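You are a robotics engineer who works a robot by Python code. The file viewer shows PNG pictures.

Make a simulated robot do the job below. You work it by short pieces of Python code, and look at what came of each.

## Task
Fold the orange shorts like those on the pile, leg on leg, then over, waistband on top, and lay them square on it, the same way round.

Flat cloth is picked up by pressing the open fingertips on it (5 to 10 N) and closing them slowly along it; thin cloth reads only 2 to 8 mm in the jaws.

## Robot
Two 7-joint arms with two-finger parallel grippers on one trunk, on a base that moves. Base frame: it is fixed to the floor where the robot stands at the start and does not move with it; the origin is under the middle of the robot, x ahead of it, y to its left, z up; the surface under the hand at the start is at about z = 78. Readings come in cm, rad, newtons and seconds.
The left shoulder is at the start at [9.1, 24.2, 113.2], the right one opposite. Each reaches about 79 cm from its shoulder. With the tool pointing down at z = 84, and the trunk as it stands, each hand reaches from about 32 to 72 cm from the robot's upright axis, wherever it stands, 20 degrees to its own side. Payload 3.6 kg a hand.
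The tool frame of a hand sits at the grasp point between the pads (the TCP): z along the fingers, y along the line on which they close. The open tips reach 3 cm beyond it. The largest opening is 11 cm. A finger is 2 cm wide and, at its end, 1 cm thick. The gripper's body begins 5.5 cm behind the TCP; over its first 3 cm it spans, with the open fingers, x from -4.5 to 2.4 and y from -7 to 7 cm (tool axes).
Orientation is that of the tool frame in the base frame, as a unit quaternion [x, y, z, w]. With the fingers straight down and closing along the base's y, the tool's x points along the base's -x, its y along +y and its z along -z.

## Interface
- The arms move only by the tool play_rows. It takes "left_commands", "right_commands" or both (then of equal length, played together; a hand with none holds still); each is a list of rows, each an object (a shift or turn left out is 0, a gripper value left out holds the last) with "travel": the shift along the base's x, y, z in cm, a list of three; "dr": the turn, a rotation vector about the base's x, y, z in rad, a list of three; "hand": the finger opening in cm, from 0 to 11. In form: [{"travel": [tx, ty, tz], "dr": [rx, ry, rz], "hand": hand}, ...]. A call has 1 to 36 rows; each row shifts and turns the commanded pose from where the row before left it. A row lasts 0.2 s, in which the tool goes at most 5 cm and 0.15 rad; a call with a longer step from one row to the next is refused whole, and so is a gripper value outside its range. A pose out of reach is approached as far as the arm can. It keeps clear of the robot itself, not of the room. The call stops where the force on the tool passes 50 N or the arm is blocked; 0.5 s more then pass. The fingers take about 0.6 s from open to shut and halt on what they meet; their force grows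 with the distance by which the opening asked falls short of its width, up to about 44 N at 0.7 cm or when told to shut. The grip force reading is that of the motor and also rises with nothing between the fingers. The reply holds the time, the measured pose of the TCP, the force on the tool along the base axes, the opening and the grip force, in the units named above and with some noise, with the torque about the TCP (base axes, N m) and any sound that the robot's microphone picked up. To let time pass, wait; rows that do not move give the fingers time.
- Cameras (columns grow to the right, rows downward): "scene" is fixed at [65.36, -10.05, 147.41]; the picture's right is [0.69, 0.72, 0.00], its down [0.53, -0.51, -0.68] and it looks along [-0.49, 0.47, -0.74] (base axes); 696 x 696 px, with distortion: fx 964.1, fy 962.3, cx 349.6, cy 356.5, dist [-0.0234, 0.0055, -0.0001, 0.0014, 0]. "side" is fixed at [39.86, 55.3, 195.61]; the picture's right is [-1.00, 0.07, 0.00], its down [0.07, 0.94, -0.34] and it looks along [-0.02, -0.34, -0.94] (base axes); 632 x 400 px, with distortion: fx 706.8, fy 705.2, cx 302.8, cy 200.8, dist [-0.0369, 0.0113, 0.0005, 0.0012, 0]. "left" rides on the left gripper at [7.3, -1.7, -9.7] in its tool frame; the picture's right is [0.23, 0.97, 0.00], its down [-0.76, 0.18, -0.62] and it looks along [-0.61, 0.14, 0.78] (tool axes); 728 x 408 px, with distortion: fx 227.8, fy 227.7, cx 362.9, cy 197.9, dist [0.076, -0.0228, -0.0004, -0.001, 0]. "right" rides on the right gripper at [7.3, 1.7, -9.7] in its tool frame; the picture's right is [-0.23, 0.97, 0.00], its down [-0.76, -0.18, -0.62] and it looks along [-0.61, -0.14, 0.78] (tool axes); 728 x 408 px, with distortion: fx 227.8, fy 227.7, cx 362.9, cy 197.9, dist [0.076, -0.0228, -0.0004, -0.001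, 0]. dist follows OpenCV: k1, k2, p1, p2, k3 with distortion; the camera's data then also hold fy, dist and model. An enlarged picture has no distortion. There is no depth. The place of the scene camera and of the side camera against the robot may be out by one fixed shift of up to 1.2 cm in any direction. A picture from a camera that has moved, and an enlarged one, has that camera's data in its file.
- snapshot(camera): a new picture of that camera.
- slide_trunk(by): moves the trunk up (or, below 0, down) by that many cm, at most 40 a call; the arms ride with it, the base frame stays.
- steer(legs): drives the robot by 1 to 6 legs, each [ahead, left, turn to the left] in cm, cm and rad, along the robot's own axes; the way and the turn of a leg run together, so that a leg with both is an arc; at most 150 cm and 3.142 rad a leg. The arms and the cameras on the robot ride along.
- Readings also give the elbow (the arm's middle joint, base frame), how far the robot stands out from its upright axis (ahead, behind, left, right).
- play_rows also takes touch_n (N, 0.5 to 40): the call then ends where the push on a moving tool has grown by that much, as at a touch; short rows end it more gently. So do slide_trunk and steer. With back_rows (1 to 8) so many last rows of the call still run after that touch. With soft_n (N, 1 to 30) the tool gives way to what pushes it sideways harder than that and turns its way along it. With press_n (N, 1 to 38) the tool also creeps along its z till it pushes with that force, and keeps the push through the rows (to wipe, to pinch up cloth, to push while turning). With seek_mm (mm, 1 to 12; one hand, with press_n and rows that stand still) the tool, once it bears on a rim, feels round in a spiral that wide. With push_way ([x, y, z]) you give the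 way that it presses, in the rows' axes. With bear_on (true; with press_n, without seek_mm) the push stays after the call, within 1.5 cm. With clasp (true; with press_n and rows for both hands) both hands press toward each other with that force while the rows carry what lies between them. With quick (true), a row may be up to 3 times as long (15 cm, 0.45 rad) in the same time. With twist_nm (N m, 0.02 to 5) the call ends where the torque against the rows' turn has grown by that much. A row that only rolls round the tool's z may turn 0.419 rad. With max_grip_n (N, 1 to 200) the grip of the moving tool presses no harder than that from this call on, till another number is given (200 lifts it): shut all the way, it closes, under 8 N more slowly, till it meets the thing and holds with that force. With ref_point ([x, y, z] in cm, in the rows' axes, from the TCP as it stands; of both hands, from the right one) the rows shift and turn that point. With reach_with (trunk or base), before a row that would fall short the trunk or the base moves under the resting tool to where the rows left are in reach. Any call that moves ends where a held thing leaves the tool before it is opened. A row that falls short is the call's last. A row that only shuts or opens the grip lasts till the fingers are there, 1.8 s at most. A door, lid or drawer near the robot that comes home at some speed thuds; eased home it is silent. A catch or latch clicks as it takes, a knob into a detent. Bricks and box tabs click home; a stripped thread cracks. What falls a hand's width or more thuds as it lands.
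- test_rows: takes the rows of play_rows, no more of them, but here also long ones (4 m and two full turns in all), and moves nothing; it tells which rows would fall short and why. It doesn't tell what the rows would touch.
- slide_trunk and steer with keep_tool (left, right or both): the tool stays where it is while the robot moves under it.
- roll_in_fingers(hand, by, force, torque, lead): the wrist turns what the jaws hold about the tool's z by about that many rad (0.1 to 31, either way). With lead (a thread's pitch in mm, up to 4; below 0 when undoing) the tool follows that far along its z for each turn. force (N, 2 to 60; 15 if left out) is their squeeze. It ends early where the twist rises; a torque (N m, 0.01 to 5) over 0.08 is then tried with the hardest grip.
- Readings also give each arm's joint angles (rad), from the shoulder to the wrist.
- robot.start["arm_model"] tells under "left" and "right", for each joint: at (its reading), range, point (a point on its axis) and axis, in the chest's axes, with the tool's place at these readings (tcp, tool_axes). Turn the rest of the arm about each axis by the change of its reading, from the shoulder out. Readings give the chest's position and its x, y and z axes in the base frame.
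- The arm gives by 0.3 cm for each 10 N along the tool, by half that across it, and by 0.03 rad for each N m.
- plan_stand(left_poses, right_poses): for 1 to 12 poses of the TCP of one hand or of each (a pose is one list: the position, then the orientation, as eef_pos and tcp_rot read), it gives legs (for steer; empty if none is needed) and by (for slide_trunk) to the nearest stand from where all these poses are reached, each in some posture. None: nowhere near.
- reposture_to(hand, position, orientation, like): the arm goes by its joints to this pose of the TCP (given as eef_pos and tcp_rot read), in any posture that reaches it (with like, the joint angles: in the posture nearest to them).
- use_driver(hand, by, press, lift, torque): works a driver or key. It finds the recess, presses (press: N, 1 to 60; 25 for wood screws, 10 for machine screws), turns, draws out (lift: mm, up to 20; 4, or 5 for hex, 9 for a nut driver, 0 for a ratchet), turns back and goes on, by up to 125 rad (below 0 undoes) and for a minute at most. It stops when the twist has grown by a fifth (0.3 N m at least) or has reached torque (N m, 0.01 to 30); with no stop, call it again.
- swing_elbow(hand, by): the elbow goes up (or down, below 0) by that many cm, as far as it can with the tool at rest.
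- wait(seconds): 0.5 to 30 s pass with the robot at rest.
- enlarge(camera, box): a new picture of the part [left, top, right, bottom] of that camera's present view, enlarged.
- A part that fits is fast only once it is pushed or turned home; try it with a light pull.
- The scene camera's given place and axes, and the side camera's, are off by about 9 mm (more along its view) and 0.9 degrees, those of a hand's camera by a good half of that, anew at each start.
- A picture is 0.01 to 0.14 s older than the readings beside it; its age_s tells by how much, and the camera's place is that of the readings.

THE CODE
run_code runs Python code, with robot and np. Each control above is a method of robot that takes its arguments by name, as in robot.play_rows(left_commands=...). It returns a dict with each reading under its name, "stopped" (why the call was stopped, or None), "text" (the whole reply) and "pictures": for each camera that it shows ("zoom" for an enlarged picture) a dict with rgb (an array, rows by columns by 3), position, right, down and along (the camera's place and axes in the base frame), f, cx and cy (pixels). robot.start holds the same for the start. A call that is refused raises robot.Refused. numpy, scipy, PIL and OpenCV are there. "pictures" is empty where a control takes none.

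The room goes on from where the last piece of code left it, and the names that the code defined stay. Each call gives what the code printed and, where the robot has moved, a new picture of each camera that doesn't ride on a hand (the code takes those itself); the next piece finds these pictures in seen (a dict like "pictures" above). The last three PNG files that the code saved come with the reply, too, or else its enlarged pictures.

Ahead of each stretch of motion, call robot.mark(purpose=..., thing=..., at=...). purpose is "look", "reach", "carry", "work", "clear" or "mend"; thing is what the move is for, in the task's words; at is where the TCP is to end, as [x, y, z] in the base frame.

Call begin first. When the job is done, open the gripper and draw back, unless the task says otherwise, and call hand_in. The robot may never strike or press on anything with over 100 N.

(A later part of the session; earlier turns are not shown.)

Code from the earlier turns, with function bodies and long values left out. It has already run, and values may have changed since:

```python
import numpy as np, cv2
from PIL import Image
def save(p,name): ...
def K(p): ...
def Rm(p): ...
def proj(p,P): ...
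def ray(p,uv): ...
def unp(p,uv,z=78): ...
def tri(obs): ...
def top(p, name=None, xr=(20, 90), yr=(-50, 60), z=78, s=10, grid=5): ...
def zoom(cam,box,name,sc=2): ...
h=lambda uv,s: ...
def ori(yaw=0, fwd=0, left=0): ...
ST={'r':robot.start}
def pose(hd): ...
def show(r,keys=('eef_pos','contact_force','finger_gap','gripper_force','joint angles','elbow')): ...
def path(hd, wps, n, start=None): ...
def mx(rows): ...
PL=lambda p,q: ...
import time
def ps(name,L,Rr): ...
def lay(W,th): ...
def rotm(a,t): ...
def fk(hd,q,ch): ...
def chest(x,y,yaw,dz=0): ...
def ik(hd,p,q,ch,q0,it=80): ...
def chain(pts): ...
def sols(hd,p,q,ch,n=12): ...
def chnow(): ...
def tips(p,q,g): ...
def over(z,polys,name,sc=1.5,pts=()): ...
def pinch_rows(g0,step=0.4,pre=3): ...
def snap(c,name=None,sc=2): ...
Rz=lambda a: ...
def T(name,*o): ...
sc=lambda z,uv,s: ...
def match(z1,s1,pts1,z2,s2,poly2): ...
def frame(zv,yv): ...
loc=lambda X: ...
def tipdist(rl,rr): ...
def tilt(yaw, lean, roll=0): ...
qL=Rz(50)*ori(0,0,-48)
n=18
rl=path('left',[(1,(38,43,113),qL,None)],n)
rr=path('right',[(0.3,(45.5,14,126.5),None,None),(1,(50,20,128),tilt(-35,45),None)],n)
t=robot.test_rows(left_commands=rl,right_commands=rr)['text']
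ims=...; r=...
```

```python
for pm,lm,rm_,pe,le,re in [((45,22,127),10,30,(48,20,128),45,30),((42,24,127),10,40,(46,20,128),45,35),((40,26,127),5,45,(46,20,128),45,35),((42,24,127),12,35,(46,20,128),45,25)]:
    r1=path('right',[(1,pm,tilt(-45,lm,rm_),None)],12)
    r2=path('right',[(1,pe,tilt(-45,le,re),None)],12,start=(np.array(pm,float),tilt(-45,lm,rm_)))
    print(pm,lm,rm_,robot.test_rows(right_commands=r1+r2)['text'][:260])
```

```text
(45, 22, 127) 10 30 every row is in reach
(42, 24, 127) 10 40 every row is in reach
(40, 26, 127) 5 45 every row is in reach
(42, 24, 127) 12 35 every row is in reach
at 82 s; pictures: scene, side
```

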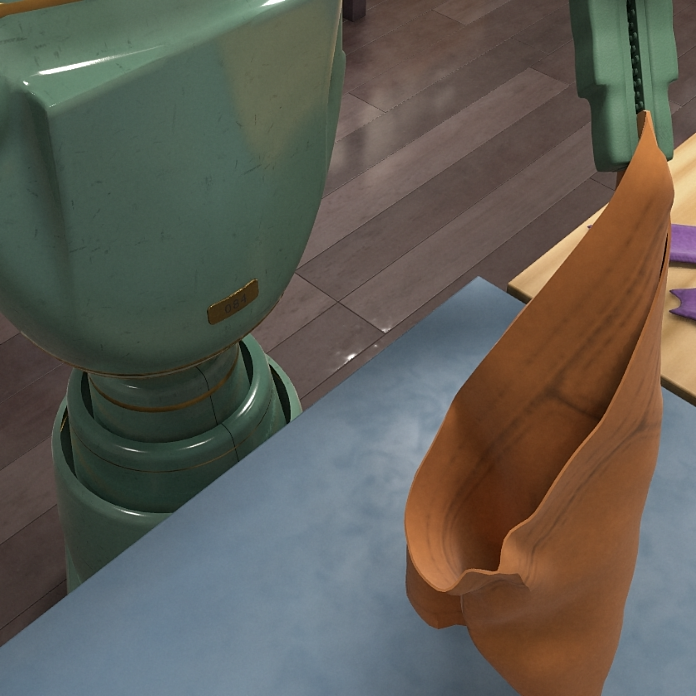

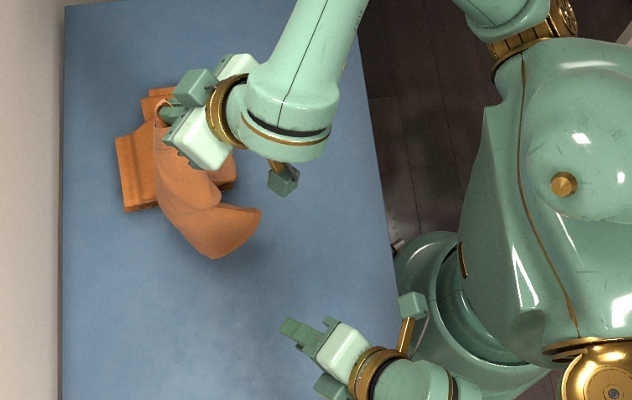

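```python
best=None
for yw in (40,30,20,10,0):
    r1=path('right',[(1,(40,23,127.5),ori(yw,4),None)],16)
    t=robot.test_rows(right_commands=r1)['text'];print(yw,mx(r1),t[:120])
    if 'every' in t: best=r1;break
robot.mark(purpose='mend',thing='orange shorts (turn the waist opening toward the left hand)',at=[40,23,127.5])
r=robot.play_rows(right_commands=best);show(r)
def watch(n=5,dt=0.5):
    ims=[]
    for i in range(n):
        r=robot.wait(seconds=dt)
        a=cv2.resize(snap('side')['rgb'][40:340,130:400],(216,240));b=cv2.resize(snap('scene')['rgb'],(216,216))
        ims.append(np.vstack([a,b]))
    ST['r']=r;Image.fromarray(np.hstack(ims)).save('a.png')
watch(4)
pr=snap('right','b.png',1.3)
```

```text
40 (np.float64(0.82), np.float64(0.114)) right hand would fall short: row 11, 12, 13, 14, 15, 16 (row 11: joint 7 at its end (1 is at the shoulder); short by 0.7
30 (np.float64(0.82), np.float64(0.102)) right hand would fall short: row 12, 13, 14, 15, 16 (row 12: joint 7 at its end (1 is at the shoulder); short by 0.6 cm 
20 (np.float64(0.82), np.float64(0.092)) right hand would fall short: row 14, 15, 16 (row 14: joint 7 at its end (1 is at the shoulder); short by 0.5 cm and 0.05
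10 (np.float64(0.82), np.float64(0.082)) every row is in reach
t 85.4 stopped None base [-4.1, 27.54, 0.005]
  left eef_pos=[38.05, 42.91, 112.96] contact_force=[0.1, 1.9, -0.4] finger_gap=2.58 gripper_force=0.0 joint angles=[1.482, 0.962, -0.665, 2.464, 1.988, -1.799, 2.845] elbow=[24.0, 76.1, 110.0] zax [ 0.57 -0.48 -0.67] xax [-0.64 -0.77  0.  ]
  right eef_pos=[40.06, 22.92, 127.46] contact_force=[0.1, 0.0, -1.5] finger_gap=0.18 gripper_force=43.5 joint angles=[2.69, 0.216, -1.794, 1.309, -1.552, 2.211, -3.011] elbow=[24.4, -0.7, 137.6] zax [ 0.07  0.   -1.  ] xax [-0.98 -0.17 -0.07]
at 88 s; pictures: scene, side, a.png, b.png
```

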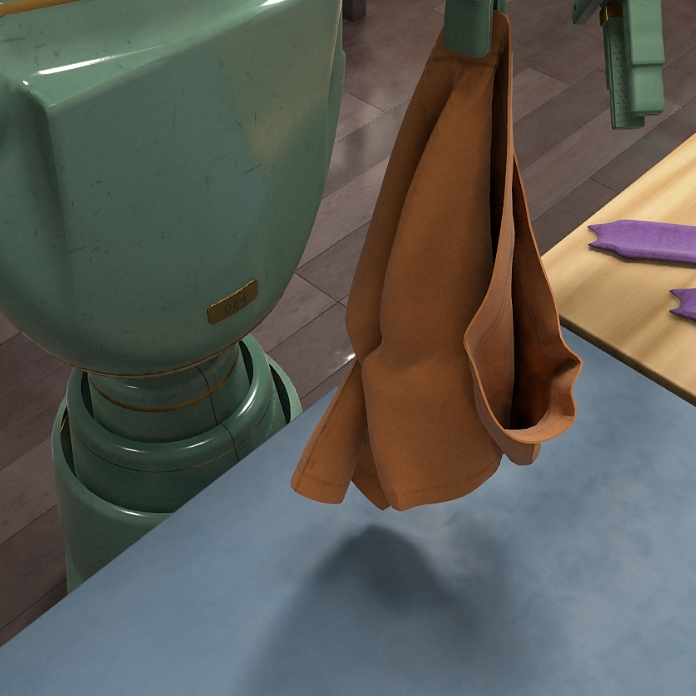

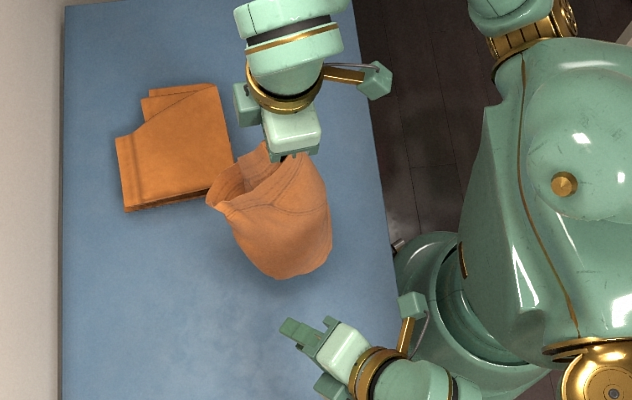

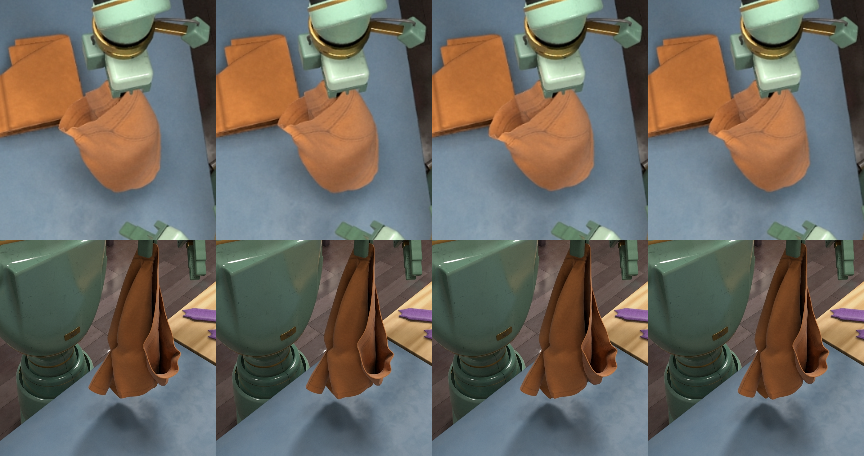

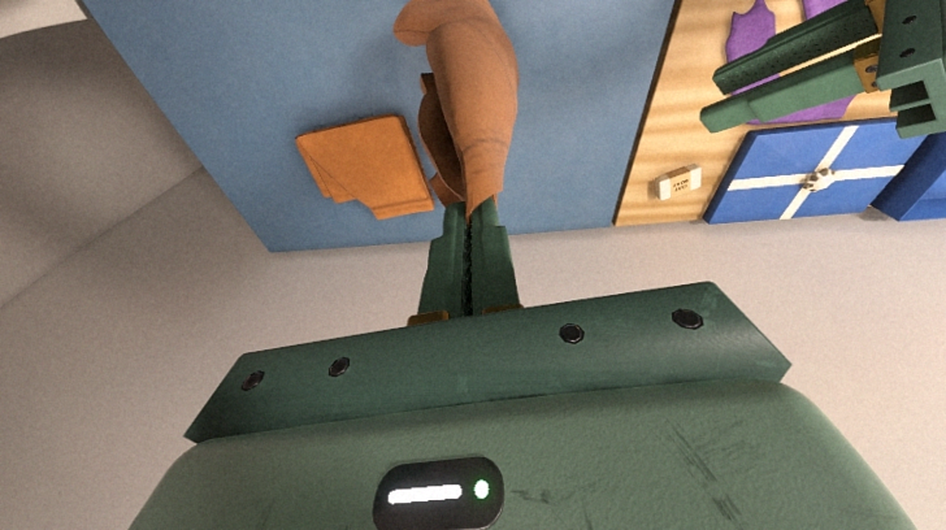

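```python
for pos in [(42,18,128),(44,16,128)]:
  for hd_,ln,yw in [(-75,35,5),(-60,40,5),(-60,45,0),(-50,45,5),(-50,50,0)]:
    r1=path('right',[(1,pos,tilt(hd_,ln,yw-hd_),None)],16)
    print(pos,hd_,ln,yw,robot.test_rows(right_commands=r1)['text'][:150])
```

```text
(42, 18, 128) -75 35 5 right hand would fall short: row 5, 8, 13 (row 5: joint 7 at its end (1 is at the shoulder); short by 0.5 cm and 0.052 rad; another posture of the arm
(42, 18, 128) -60 40 5 right hand would fall short: row 3, 5, 7, 9, 11 (row 3: joint 7 at its end (1 is at the shoulder); short by 0.4 cm and 0.035 rad; another posture of t
(42, 18, 128) -60 45 0 right hand would fall short: row 3, 7 (row 3: joint 7 at its end (1 is at the shoulder); short by 0.4 cm and 0.052 rad; another posture of the arm rea
(42, 18, 128) -50 45 5 every row is in reach
(42, 18, 128) -50 50 0 every row is in reach
(44, 16, 128) -75 35 5 right hand would fall short: row 2, 4, 5, 6, 7, 8, 9, 10, 11, 13, 15 (row 2: joint 7 at its end (1 is at the shoulder); short by 0.3 cm and 0.035 rad;
(44, 16, 128) -60 40 5 right hand would fall short: row 2, 5, 8, 11, 15 (row 2: joint 7 at its end (1 is at the shoulder); short by 0.4 cm and 0.035 rad; another posture of 
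(44, 16, 128) -60 45 0 right hand would fall short: row 5, 7, 11 (row 5: joint 7 at its end (1 is at the shoulder); short by 0.4 cm and 0.07 rad; another posture of the arm 
(44, 16, 128) -50 45 5 right hand would fall short: row 3 (row 3: joint 7 at its end (1 is at the shoulder); short by 0.3 cm and 0.052 rad; another posture of the arm reache
(44, 16, 128) -50 50 0 every row is in reach
at 89 s; pictures: scene, side
```

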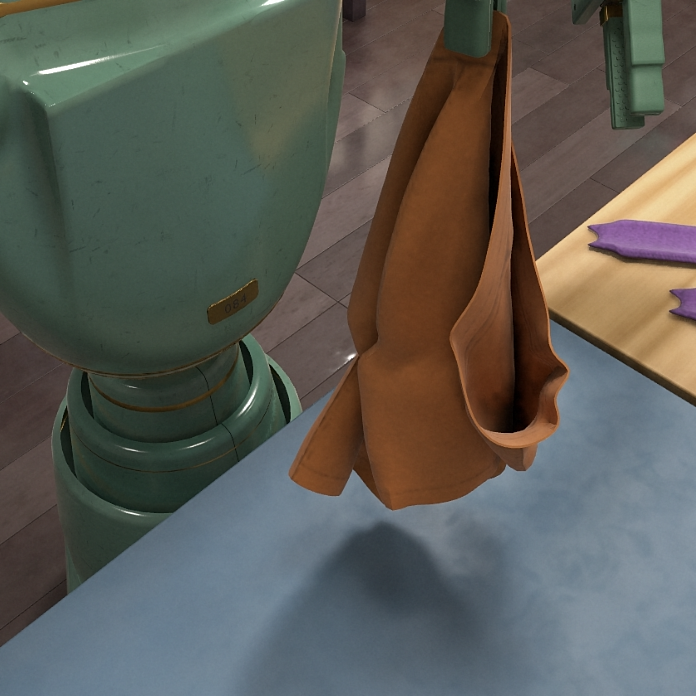

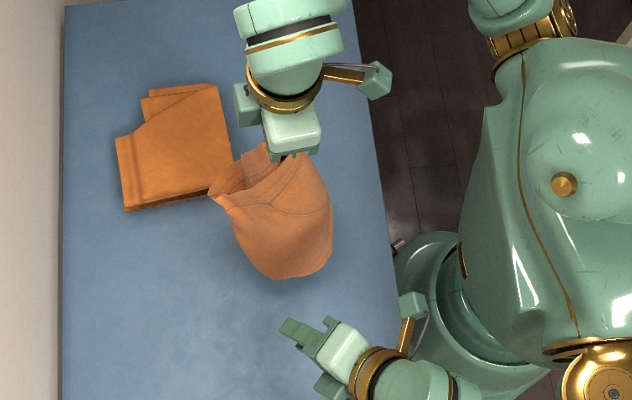

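```python
best=None
for pos,hd_,ln,yw in [((39,18,128),-70,45,0),((39,18,128),-70,45,-5),((38,17,128),-65,48,0),((39,18,128),-65,45,-5),((39,18,128),-62,48,-3),((40,18,128),-58,48,-3)]:
    r1=path('right',[(1,pos,tilt(hd_,ln,yw-hd_),None)],18)
    t=robot.test_rows(right_commands=r1)['text'];print(pos,hd_,ln,yw,t[:150])
    if 'every' in t: best=r1;break
if best:
    robot.mark(purpose='mend',thing='orange shorts (turn the waist opening toward the left hand)',at=list(pos))
    r=robot.play_rows(right_commands=best);show(r)
    watch(4)
    pl=snap('left','b.png',1.3)
```

```text
(39, 18, 128) -70 45 0 right hand would fall short: row 3, 6, 9, 11, 14 (row 3: joint 7 at its end (1 is at the shoulder); short by 0.3 cm and 0.035 rad; another posture of 
(39, 18, 128) -70 45 -5 right hand would fall short: row 5, 12 (row 5: joint 7 at its end (1 is at the shoulder); short by 0.2 cm and 0.052 rad; another posture of the arm re
(38, 17, 128) -65 48 0 right hand would fall short: row 3, 8, 14 (row 3: joint 7 at its end (1 is at the shoulder); short by 0.3 cm and 0.052 rad; another posture of the arm
(39, 18, 128) -65 45 -5 right hand would fall short: row 17 (row 17: joint 1, 7 at its end (1 is at the shoulder); short by 0.3 cm and 0.035 rad; another posture of the arm r
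(39, 18, 128) -62 48 -3 every row is in reach
t 93.5 stopped None base [-4.1, 27.55, 0.005]
  left eef_pos=[38.0, 42.94, 112.98] contact_force=[0.0, 1.8, -0.2] finger_gap=2.58 gripper_force=0.0 joint angles=[1.482, 0.962, -0.665, 2.464, 1.99, -1.799, 2.845] elbow=[24.0, 76.1, 110.0] zax [ 0.57 -0.48 -0.67] xax [-0.64 -0.77  0.  ]
  right eef_pos=[38.98, 17.98, 127.77] contact_force=[0.2, 0.7, -0.7] finger_gap=0.18 gripper_force=43.9 joint angles=[2.964, 0.012, -2.079, 1.538, -1.967, 2.423, -3.005] elbow=[17.79, 5.29, 141.78] zax [ 0.35 -0.65 -0.67] xax [-0.92 -0.1  -0.38]
at 96 s; pictures: scene, side, a.png, b.png
```

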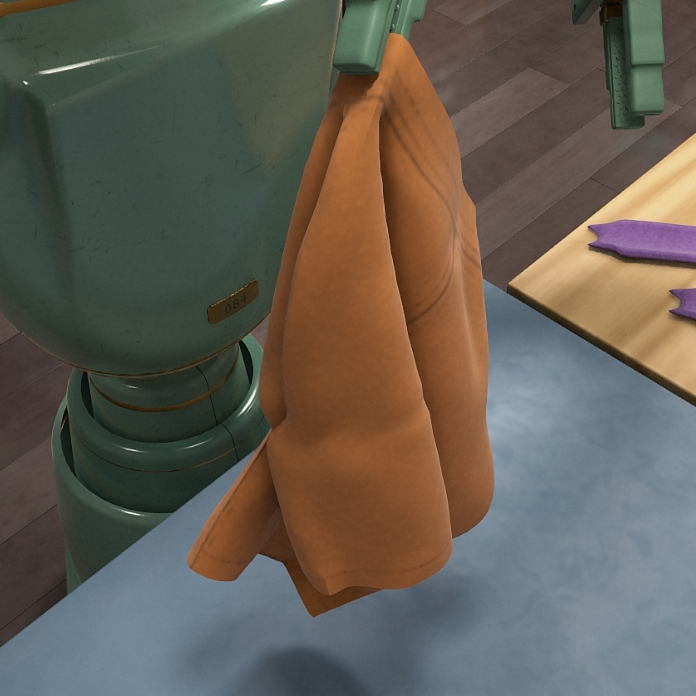

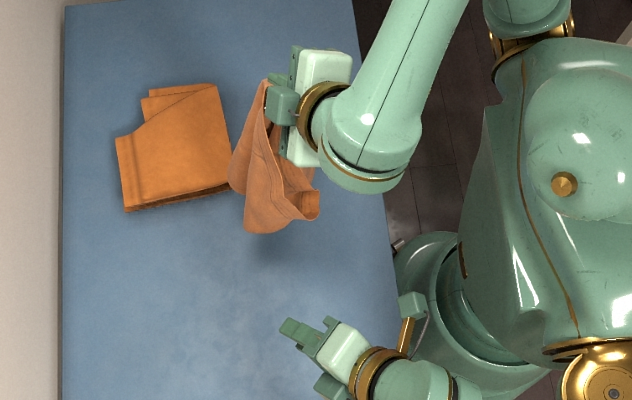

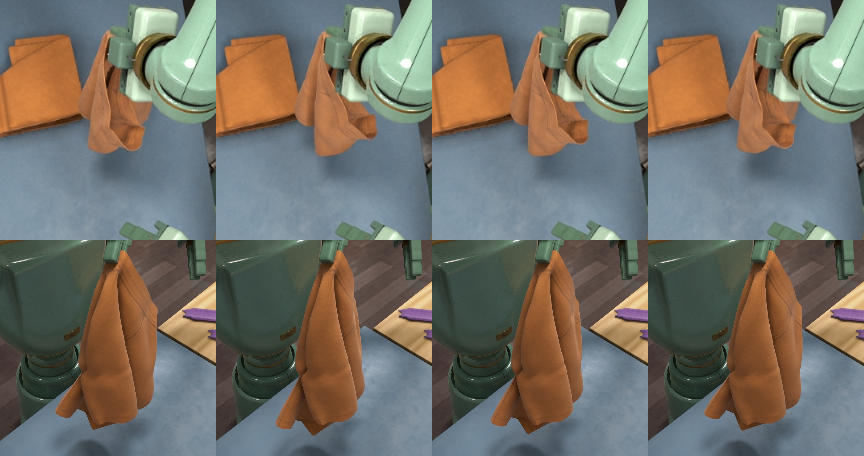

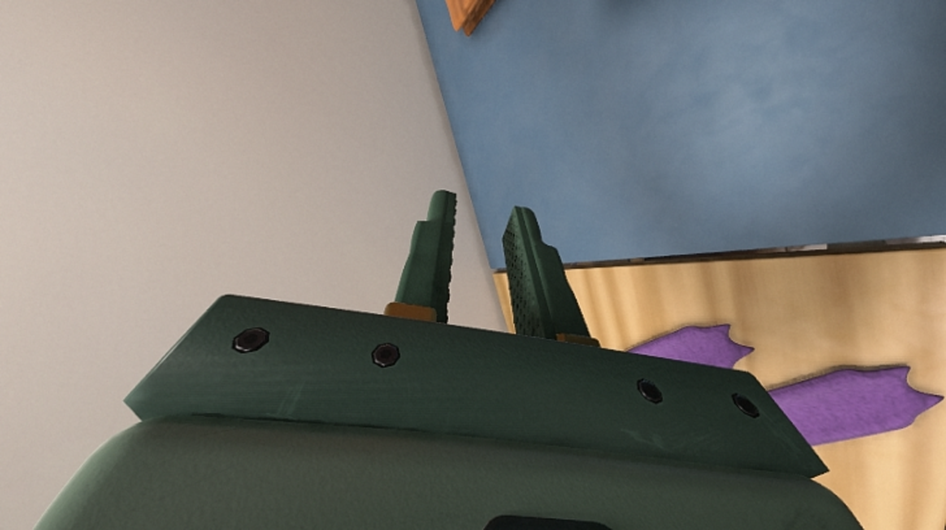

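```python
p,q=pose('right');Bt=p+q.apply([0,0,3])
sd=seen['side']
for z in (107,105,103): 
    X=unp(sd,(308,217),z);print(X,np.linalg.norm(X-Bt))
E2=unp(sd,(308,217),105)
qA=Rz(35)*ori(0,0,-50);av=qA.apply([0,0,1])
rl=path('left',[(1,E2-av*9,qA,2.6)],10)
t=robot.test_rows(left_commands=rl)['text'];print(t,E2-av*9)
if 'every' in t:
    robot.mark(purpose='reach',thing='orange shorts (waistband at the other side seam)',at=[float(a) for a in E2-av])
    r=robot.play_rows(left_commands=rl);r=robot.wait(seconds=2);show(r)
    za=zoom('left',[230,0,500,220],'a.png',2)
    zb=zoom('side',[240,150,360,270],'b.png',2)
```

```text
[ 37.02  26.05 107.  ] 21.469440299312275
[ 36.95  25.39 105.  ] 22.966683206749078
[ 36.89  24.73 103.  ] 24.553615693638616
left hand would fall short: row 6, 9 (row 6: joint 4 at its end (1 is at the shoulder); short by 1.7 cm and 0.035 rad; the last pose is in reach with the trunk moved by -5.0 cm; with reach_with the robot looks for a place from which the rows are in reach) [ 33.    31.04 110.79]
at 100 s; pictures: scene, side
```

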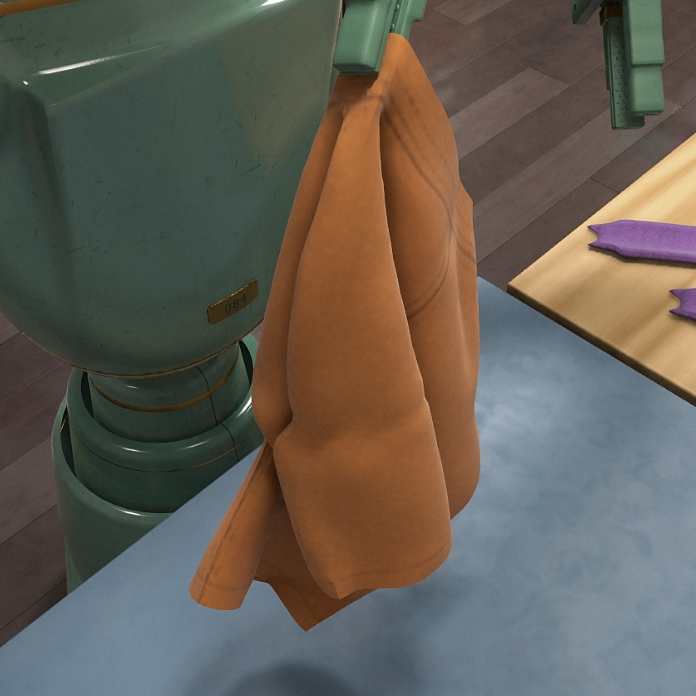

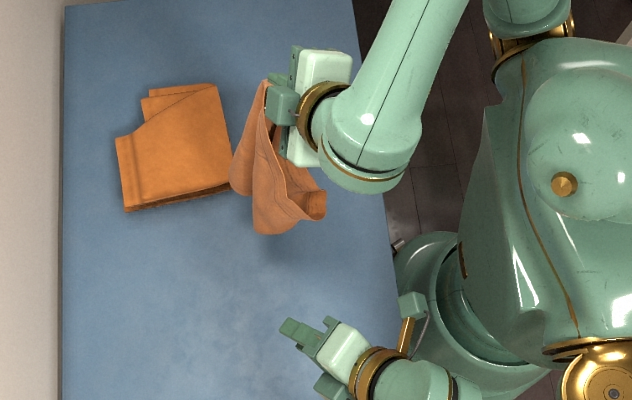

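```python
E2=np.array([43,24.5,105.]);qA=Rz(38)*ori(0,0,-50);av=qA.apply([0,0,1])
n=14
rl=path('left',[(1,E2-av*10,qA,2.6)],n)
for pos,hd_,ln,yw in [((46,17,128),-62,48,-10),((46,17,128),-58,48,-8),((45,17,127.5),-55,48,-10)]:
    rr=path('right',[(1,pos,tilt(hd_,ln,yw-hd_),None)],n)
    t=robot.test_rows(left_commands=rl,right_commands=rr)['text'];print(t[:200])
    if 'every' in t:
        robot.mark(purpose='reach',thing='orange shorts (waistband at the other side seam)',at=[float(a) for a in E2-av])
        r=robot.play_rows(left_commands=rl,right_commands=rr);r=robot.wait(seconds=2);show(r)
        za=zoom('left',[230,0,500,220],'a.png',2)
        zb=zoom('side',[200,140,330,270],'b.png',2)
        break
```

```text
every row is in reach
t 104.9 stopped None base [-4.1, 27.55, 0.005]
  left eef_pos=[38.25, 30.61, 111.38] contact_force=[-0.5, 1.7, 0.2] finger_gap=2.58 gripper_force=0.0 joint angles=[1.508, 0.557, -0.86, 2.374, 1.758, -1.82, 2.876] elbow=[32.11, 66.12, 107.89] zax [ 0.48 -0.6  -0.64] xax [-0.78 -0.62 -0.  ]
  right eef_pos=[46.0, 17.02, 128.18] contact_force=[0.1, -0.2, -1.3] finger_gap=0.18 gripper_force=44.2 joint angles=[2.855, -0.052, -2.197, 1.293, -2.014, 2.353, -3.023] elbow=[21.01, 7.22, 139.82] zax [ 0.35 -0.66 -0.67] xax [-0.89 -0.01 -0.45]
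at 106 s; pictures: scene, side, a.png, b.png
```

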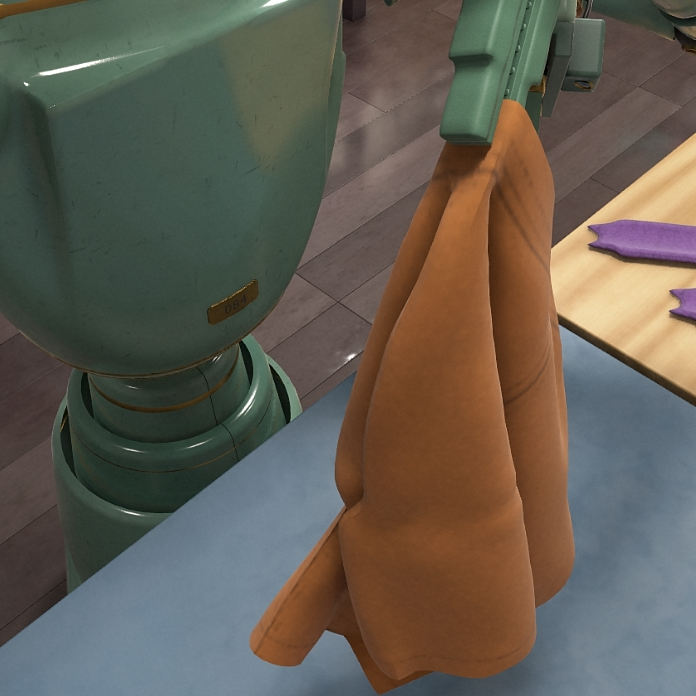

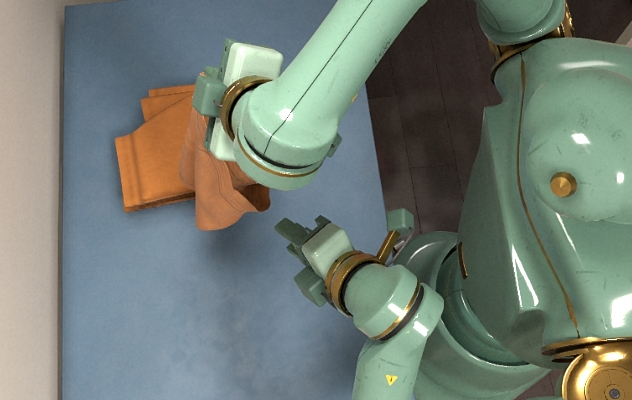

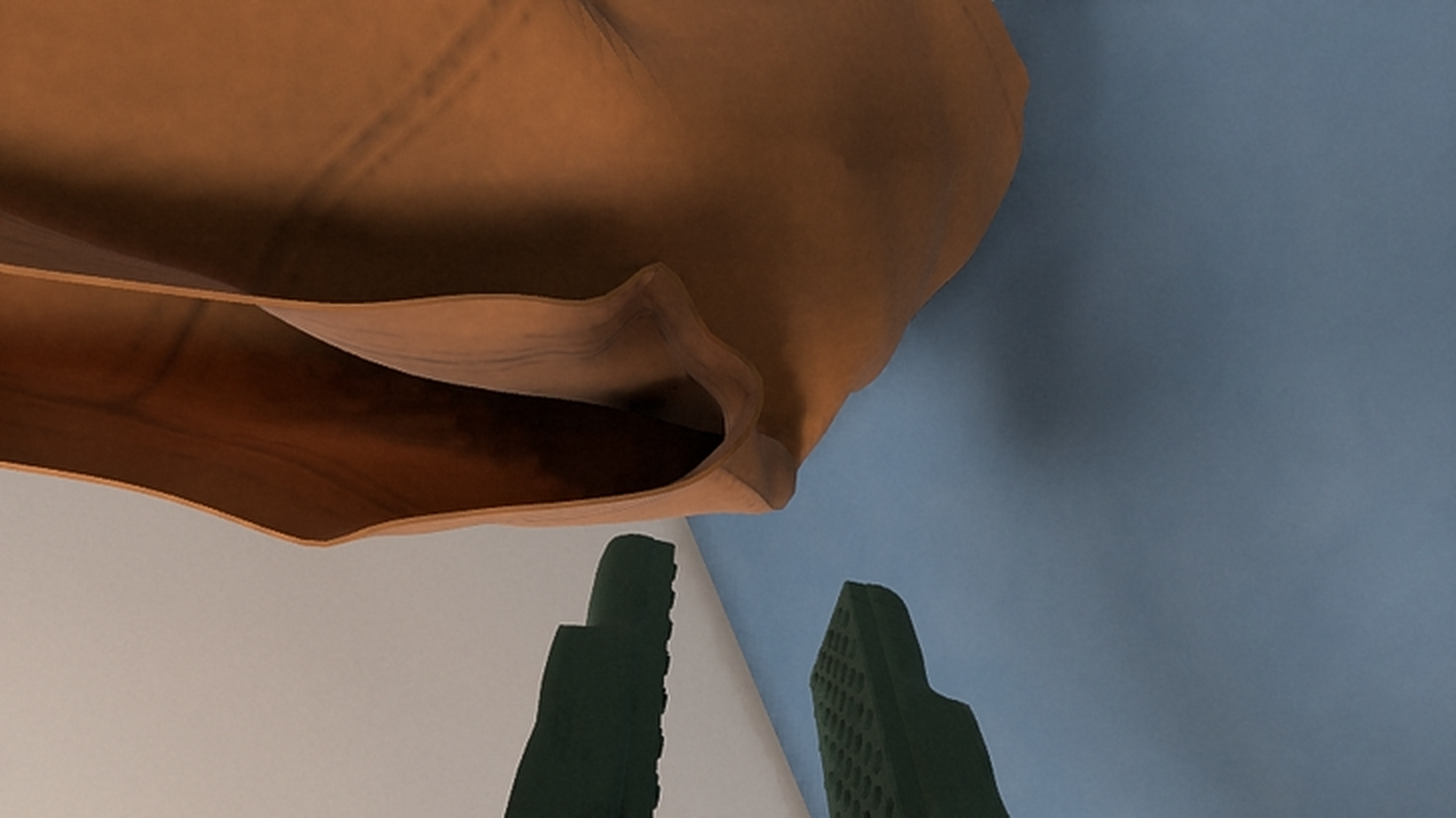

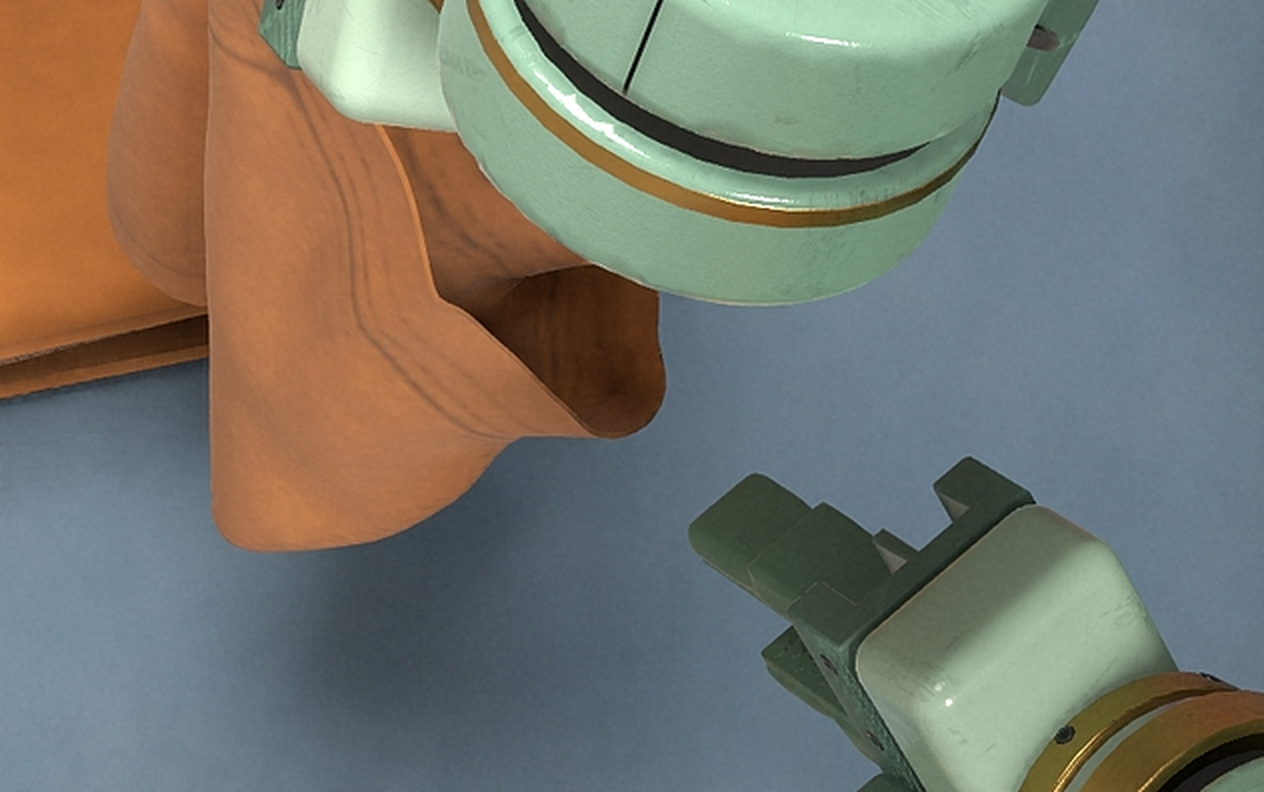

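```python
t0=time.time()
za=robot.enlarge(camera='left',box=[260,40,440,180]);zb=robot.enlarge(camera='side',box=[205,160,305,235])
print(time.time()-t0,za.get('time'),zb.get('time'),za['text'][:100])
za=za['pictures']['zoom'];zb=zb['pictures']['zoom']
def sv(z,name,s=2,gam=0.7):
    im=(255*(z['rgb']/255.)**gam).astype(np.uint8);Image.fromarray(im).resize((int(im.shape[1]*s),int(im.shape[0]*s)),Image.LANCZOS).save(name)
sv(za,'a.png');sv(zb,'b.png')
```

```text
1.6215438842773438 None None 3.01 times; it has an f, cx and cy of its own
at 106 s; pictures: a.png, b.png
```

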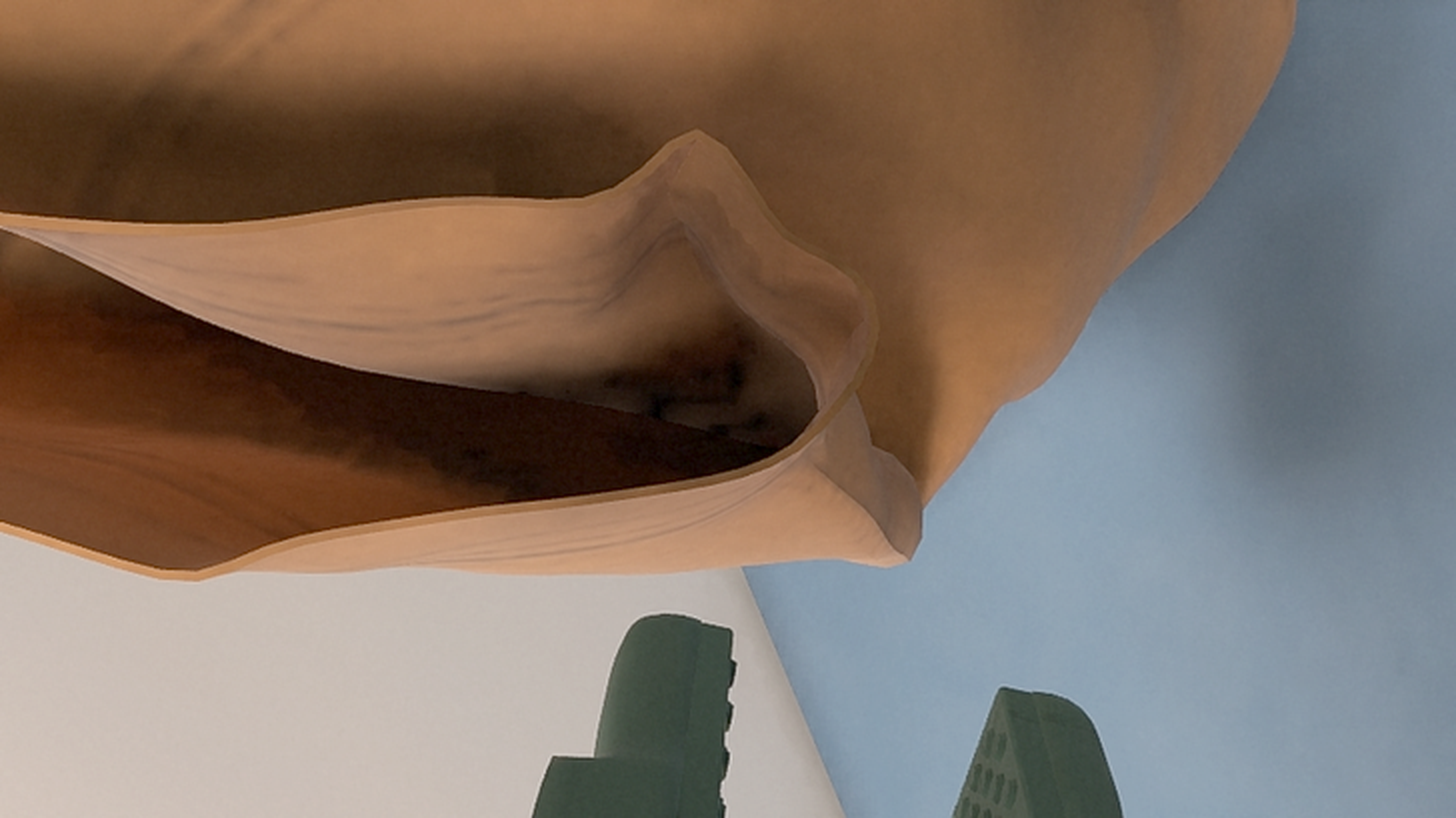

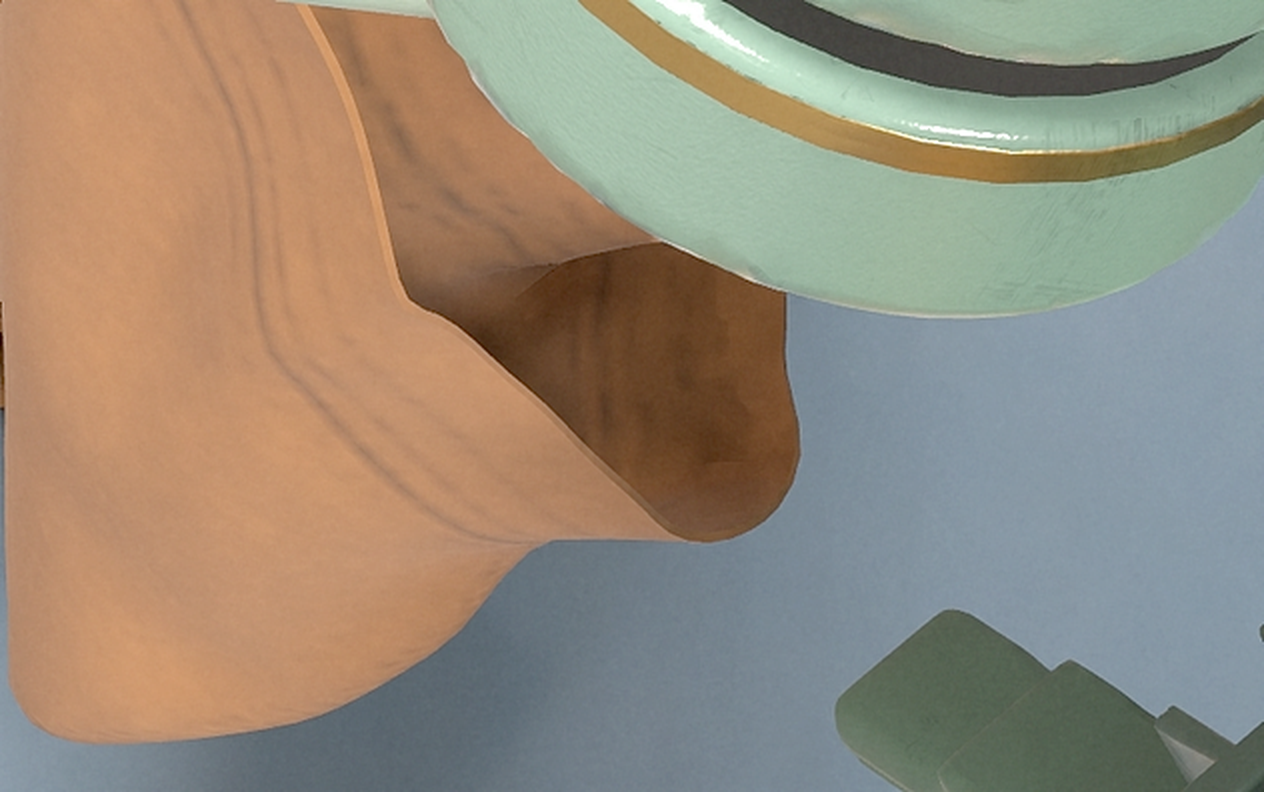

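```python
p,q=pose('left');loc=lambda X:q.inv().apply(X-p)
k=T('inner kink',(za,(185,574),2),(zb,(407,297),2))
g=T('S5 groove',(za,(810,463),2),(zb,(520,548),2))
f=T('upper tip',(za,(690,618),2),(zb,(950,612),2));print('loc',loc(f),loc(k),loc(g))
m=match(za,2,[(290,543),(450,515),(600,497),(720,478),(790,450),(835,405),(868,355),(874,310),(850,272),(785,235),(735,165)],zb,2,[(395,250),(407,297),(450,322),(540,400),(640,495),(680,538),(720,540),(770,515),(795,475),(798,430),(785,360),(785,295)])
for mm in m: print([loc(x) for x in mm])
```

```text
inner kink [ 46.22  23.53 112.88] [0.03 0.03] dA 16.6
S5 groove [ 45.69  23.01 102.08] [0.01 0.01] dA 25.0
upper tip [ 40.05  27.13 110.12] [0.13 0.13] dA 15.4
loc [ 0.75 -1.49  3.76] [-1.86 -7.87  7.1 ] [-1.1   0.36 14.08]
(290, 543) [([45.7, 23.5, 111.6], [462.0, 333.0]), ([41.7, 25.3, 113.3], [792.0, 399.0])]
(450, 515) [([44.9, 23.7, 109.6], [537.0, 397.0]), ([41.7, 25.1, 111.4], [797.0, 441.0])]
(600, 497) [([44.2, 23.9, 107.7], [609.0, 466.0]), ([41.9, 25.0, 109.3], [786.0, 489.0])]
(720, 478) [([43.6, 24.1, 105.9], [662.0, 519.0]), ([42.5, 24.6, 106.9], [746.0, 527.0])]
(790, 450) [([43.5, 23.8, 104.5], [674.0, 532.0]), ([42.8, 24.1, 105.2], [727.0, 537.0])]
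(835, 405) [([43.8, 22.9, 102.9], [655.0, 511.0]), ([42.5, 23.7, 104.3], [756.0, 522.0])]
(868, 355) [([44.4, 21.7, 101.1], [616.0, 472.0]), ([42.1, 23.1, 103.7], [782.0, 496.0])]
(874, 310) [([45.2, 20.4, 99.7], [561.0, 420.0]), ([41.9, 22.5, 103.4], [796.0, 458.0])]
(850, 272) [([46.3, 18.9, 98.6], [481.0, 349.0]), ([41.9, 21.9, 103.7], [794.0, 411.0])]
(785, 235) [([42.0, 21.3, 104.6], [785.0, 344.0])]
(735, 165) []
[array([-1.42, -6.68,  7.65]), array([ 0.59, -5.53,  3.64])]
[array([-0.93, -4.78,  8.49]), array([ 0.68, -4.17,  4.93])]
[array([-0.51, -2.85,  9.22]), array([ 0.6 , -2.68,  6.5 ])]
[array([-0.16, -1.23,  9.99]), array([ 0.38, -1.26,  8.56])]
[array([ 0.1 , -0.25, 11.04]), array([ 0.44, -0.31, 10.08])]
[array([ 0.4 ,  0.41, 12.71]), array([ 1.01,  0.23, 10.71])]
[array([ 0.7 ,  0.96, 14.86]), array([ 1.63,  0.59, 11.32])]
[array([ 0.91,  1.09, 16.98]), array([ 2.16,  0.56, 11.73])]
[array([ 0.98,  0.68, 19.07]), array([ 2.54,  0.1 , 11.93])]
[array([ 2.86, -0.94, 11.69])]
[]
at 106 s; pictures: none, as the robot has not moved
```

```python
E2=np.array([42.6,23.8,104.5])
for a,nn in [((0.8,-0.3,-0.5),(0.05,-0.83,0.54)),((0.72,-0.38,-0.57),(0.1,-0.8,0.6)),((0.65,-0.45,-0.6),(0.1,-0.78,0.62)),((0.58,-0.5,-0.64),(0.1,-0.76,0.65))]:
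    qA=frame(a,-np.array(nn));av=qA.apply([0,0,1])
    r1=path('left',[(1,E2-av*5.8,qA,2.4)],8)
    r2=path('left',[(1,E2-av*0.7,qA,None)],5,start=(E2-av*5.8,qA))
    t=robot.test_rows(left_commands=r1+r2)['text'];print(a,t[:200])
    if 'every' in t:
        r=robot.play_rows(left_commands=r1);show(r)
        ims=[]
        for i in range(4):
            r=robot.wait(seconds=0.5);ims.append(cv2.resize(snap('left')['rgb'][70:220,290:440],(375,375),interpolation=cv2.INTER_CUBIC))
        ST['r']=r;Image.fromarray(np.hstack(ims)).save('c.png')
        za=robot.enlarge(camera='left',box=[270,70,450,210])['pictures']['zoom'];zb=robot.enlarge(camera='side',box=[220,170,320,245])['pictures']['zoom']
        sv(za,'a.png');sv(zb,'b.png')
        break
```

```text
(0.8, -0.3, -0.5) left hand would fall short: row 6, 7 (row 6: joint 7 at its end (1 is at the shoulder); short by 0.7 cm and 0.07 rad; another posture of the arm reaches the last pose; with reach_with the robot looks 
(0.72, -0.38, -0.57) every row is in reach
t 108.0 stopped None base [-4.1, 27.55, 0.005]
  left eef_pos=[38.41, 26.0, 107.84] contact_force=[0.5, 2.2, -0.4] finger_gap=2.28 gripper_force=0.2 joint angles=[1.644, 0.319, -1.239, 2.393, 1.489, -2.175, 2.953] elbow=[35.22, 58.7, 110.4] zax [ 0.72 -0.38 -0.58] xax [-0.69 -0.49 -0.54]
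  right eef_pos=[46.0, 17.01, 128.18] contact_force=[0.3, 0.2, -1.0] finger_gap=0.18 gripper_force=44.3 joint angles=[2.854, -0.052, -2.196, 1.295, -2.016, 2.353, -3.021] elbow=[21.01, 7.2, 139.91] zax [ 0.35 -0.66 -0.67] xax [-0.89 -0.01 -0.45]
at 110 s; pictures: scene, side, c.png, a.png, b.png
```

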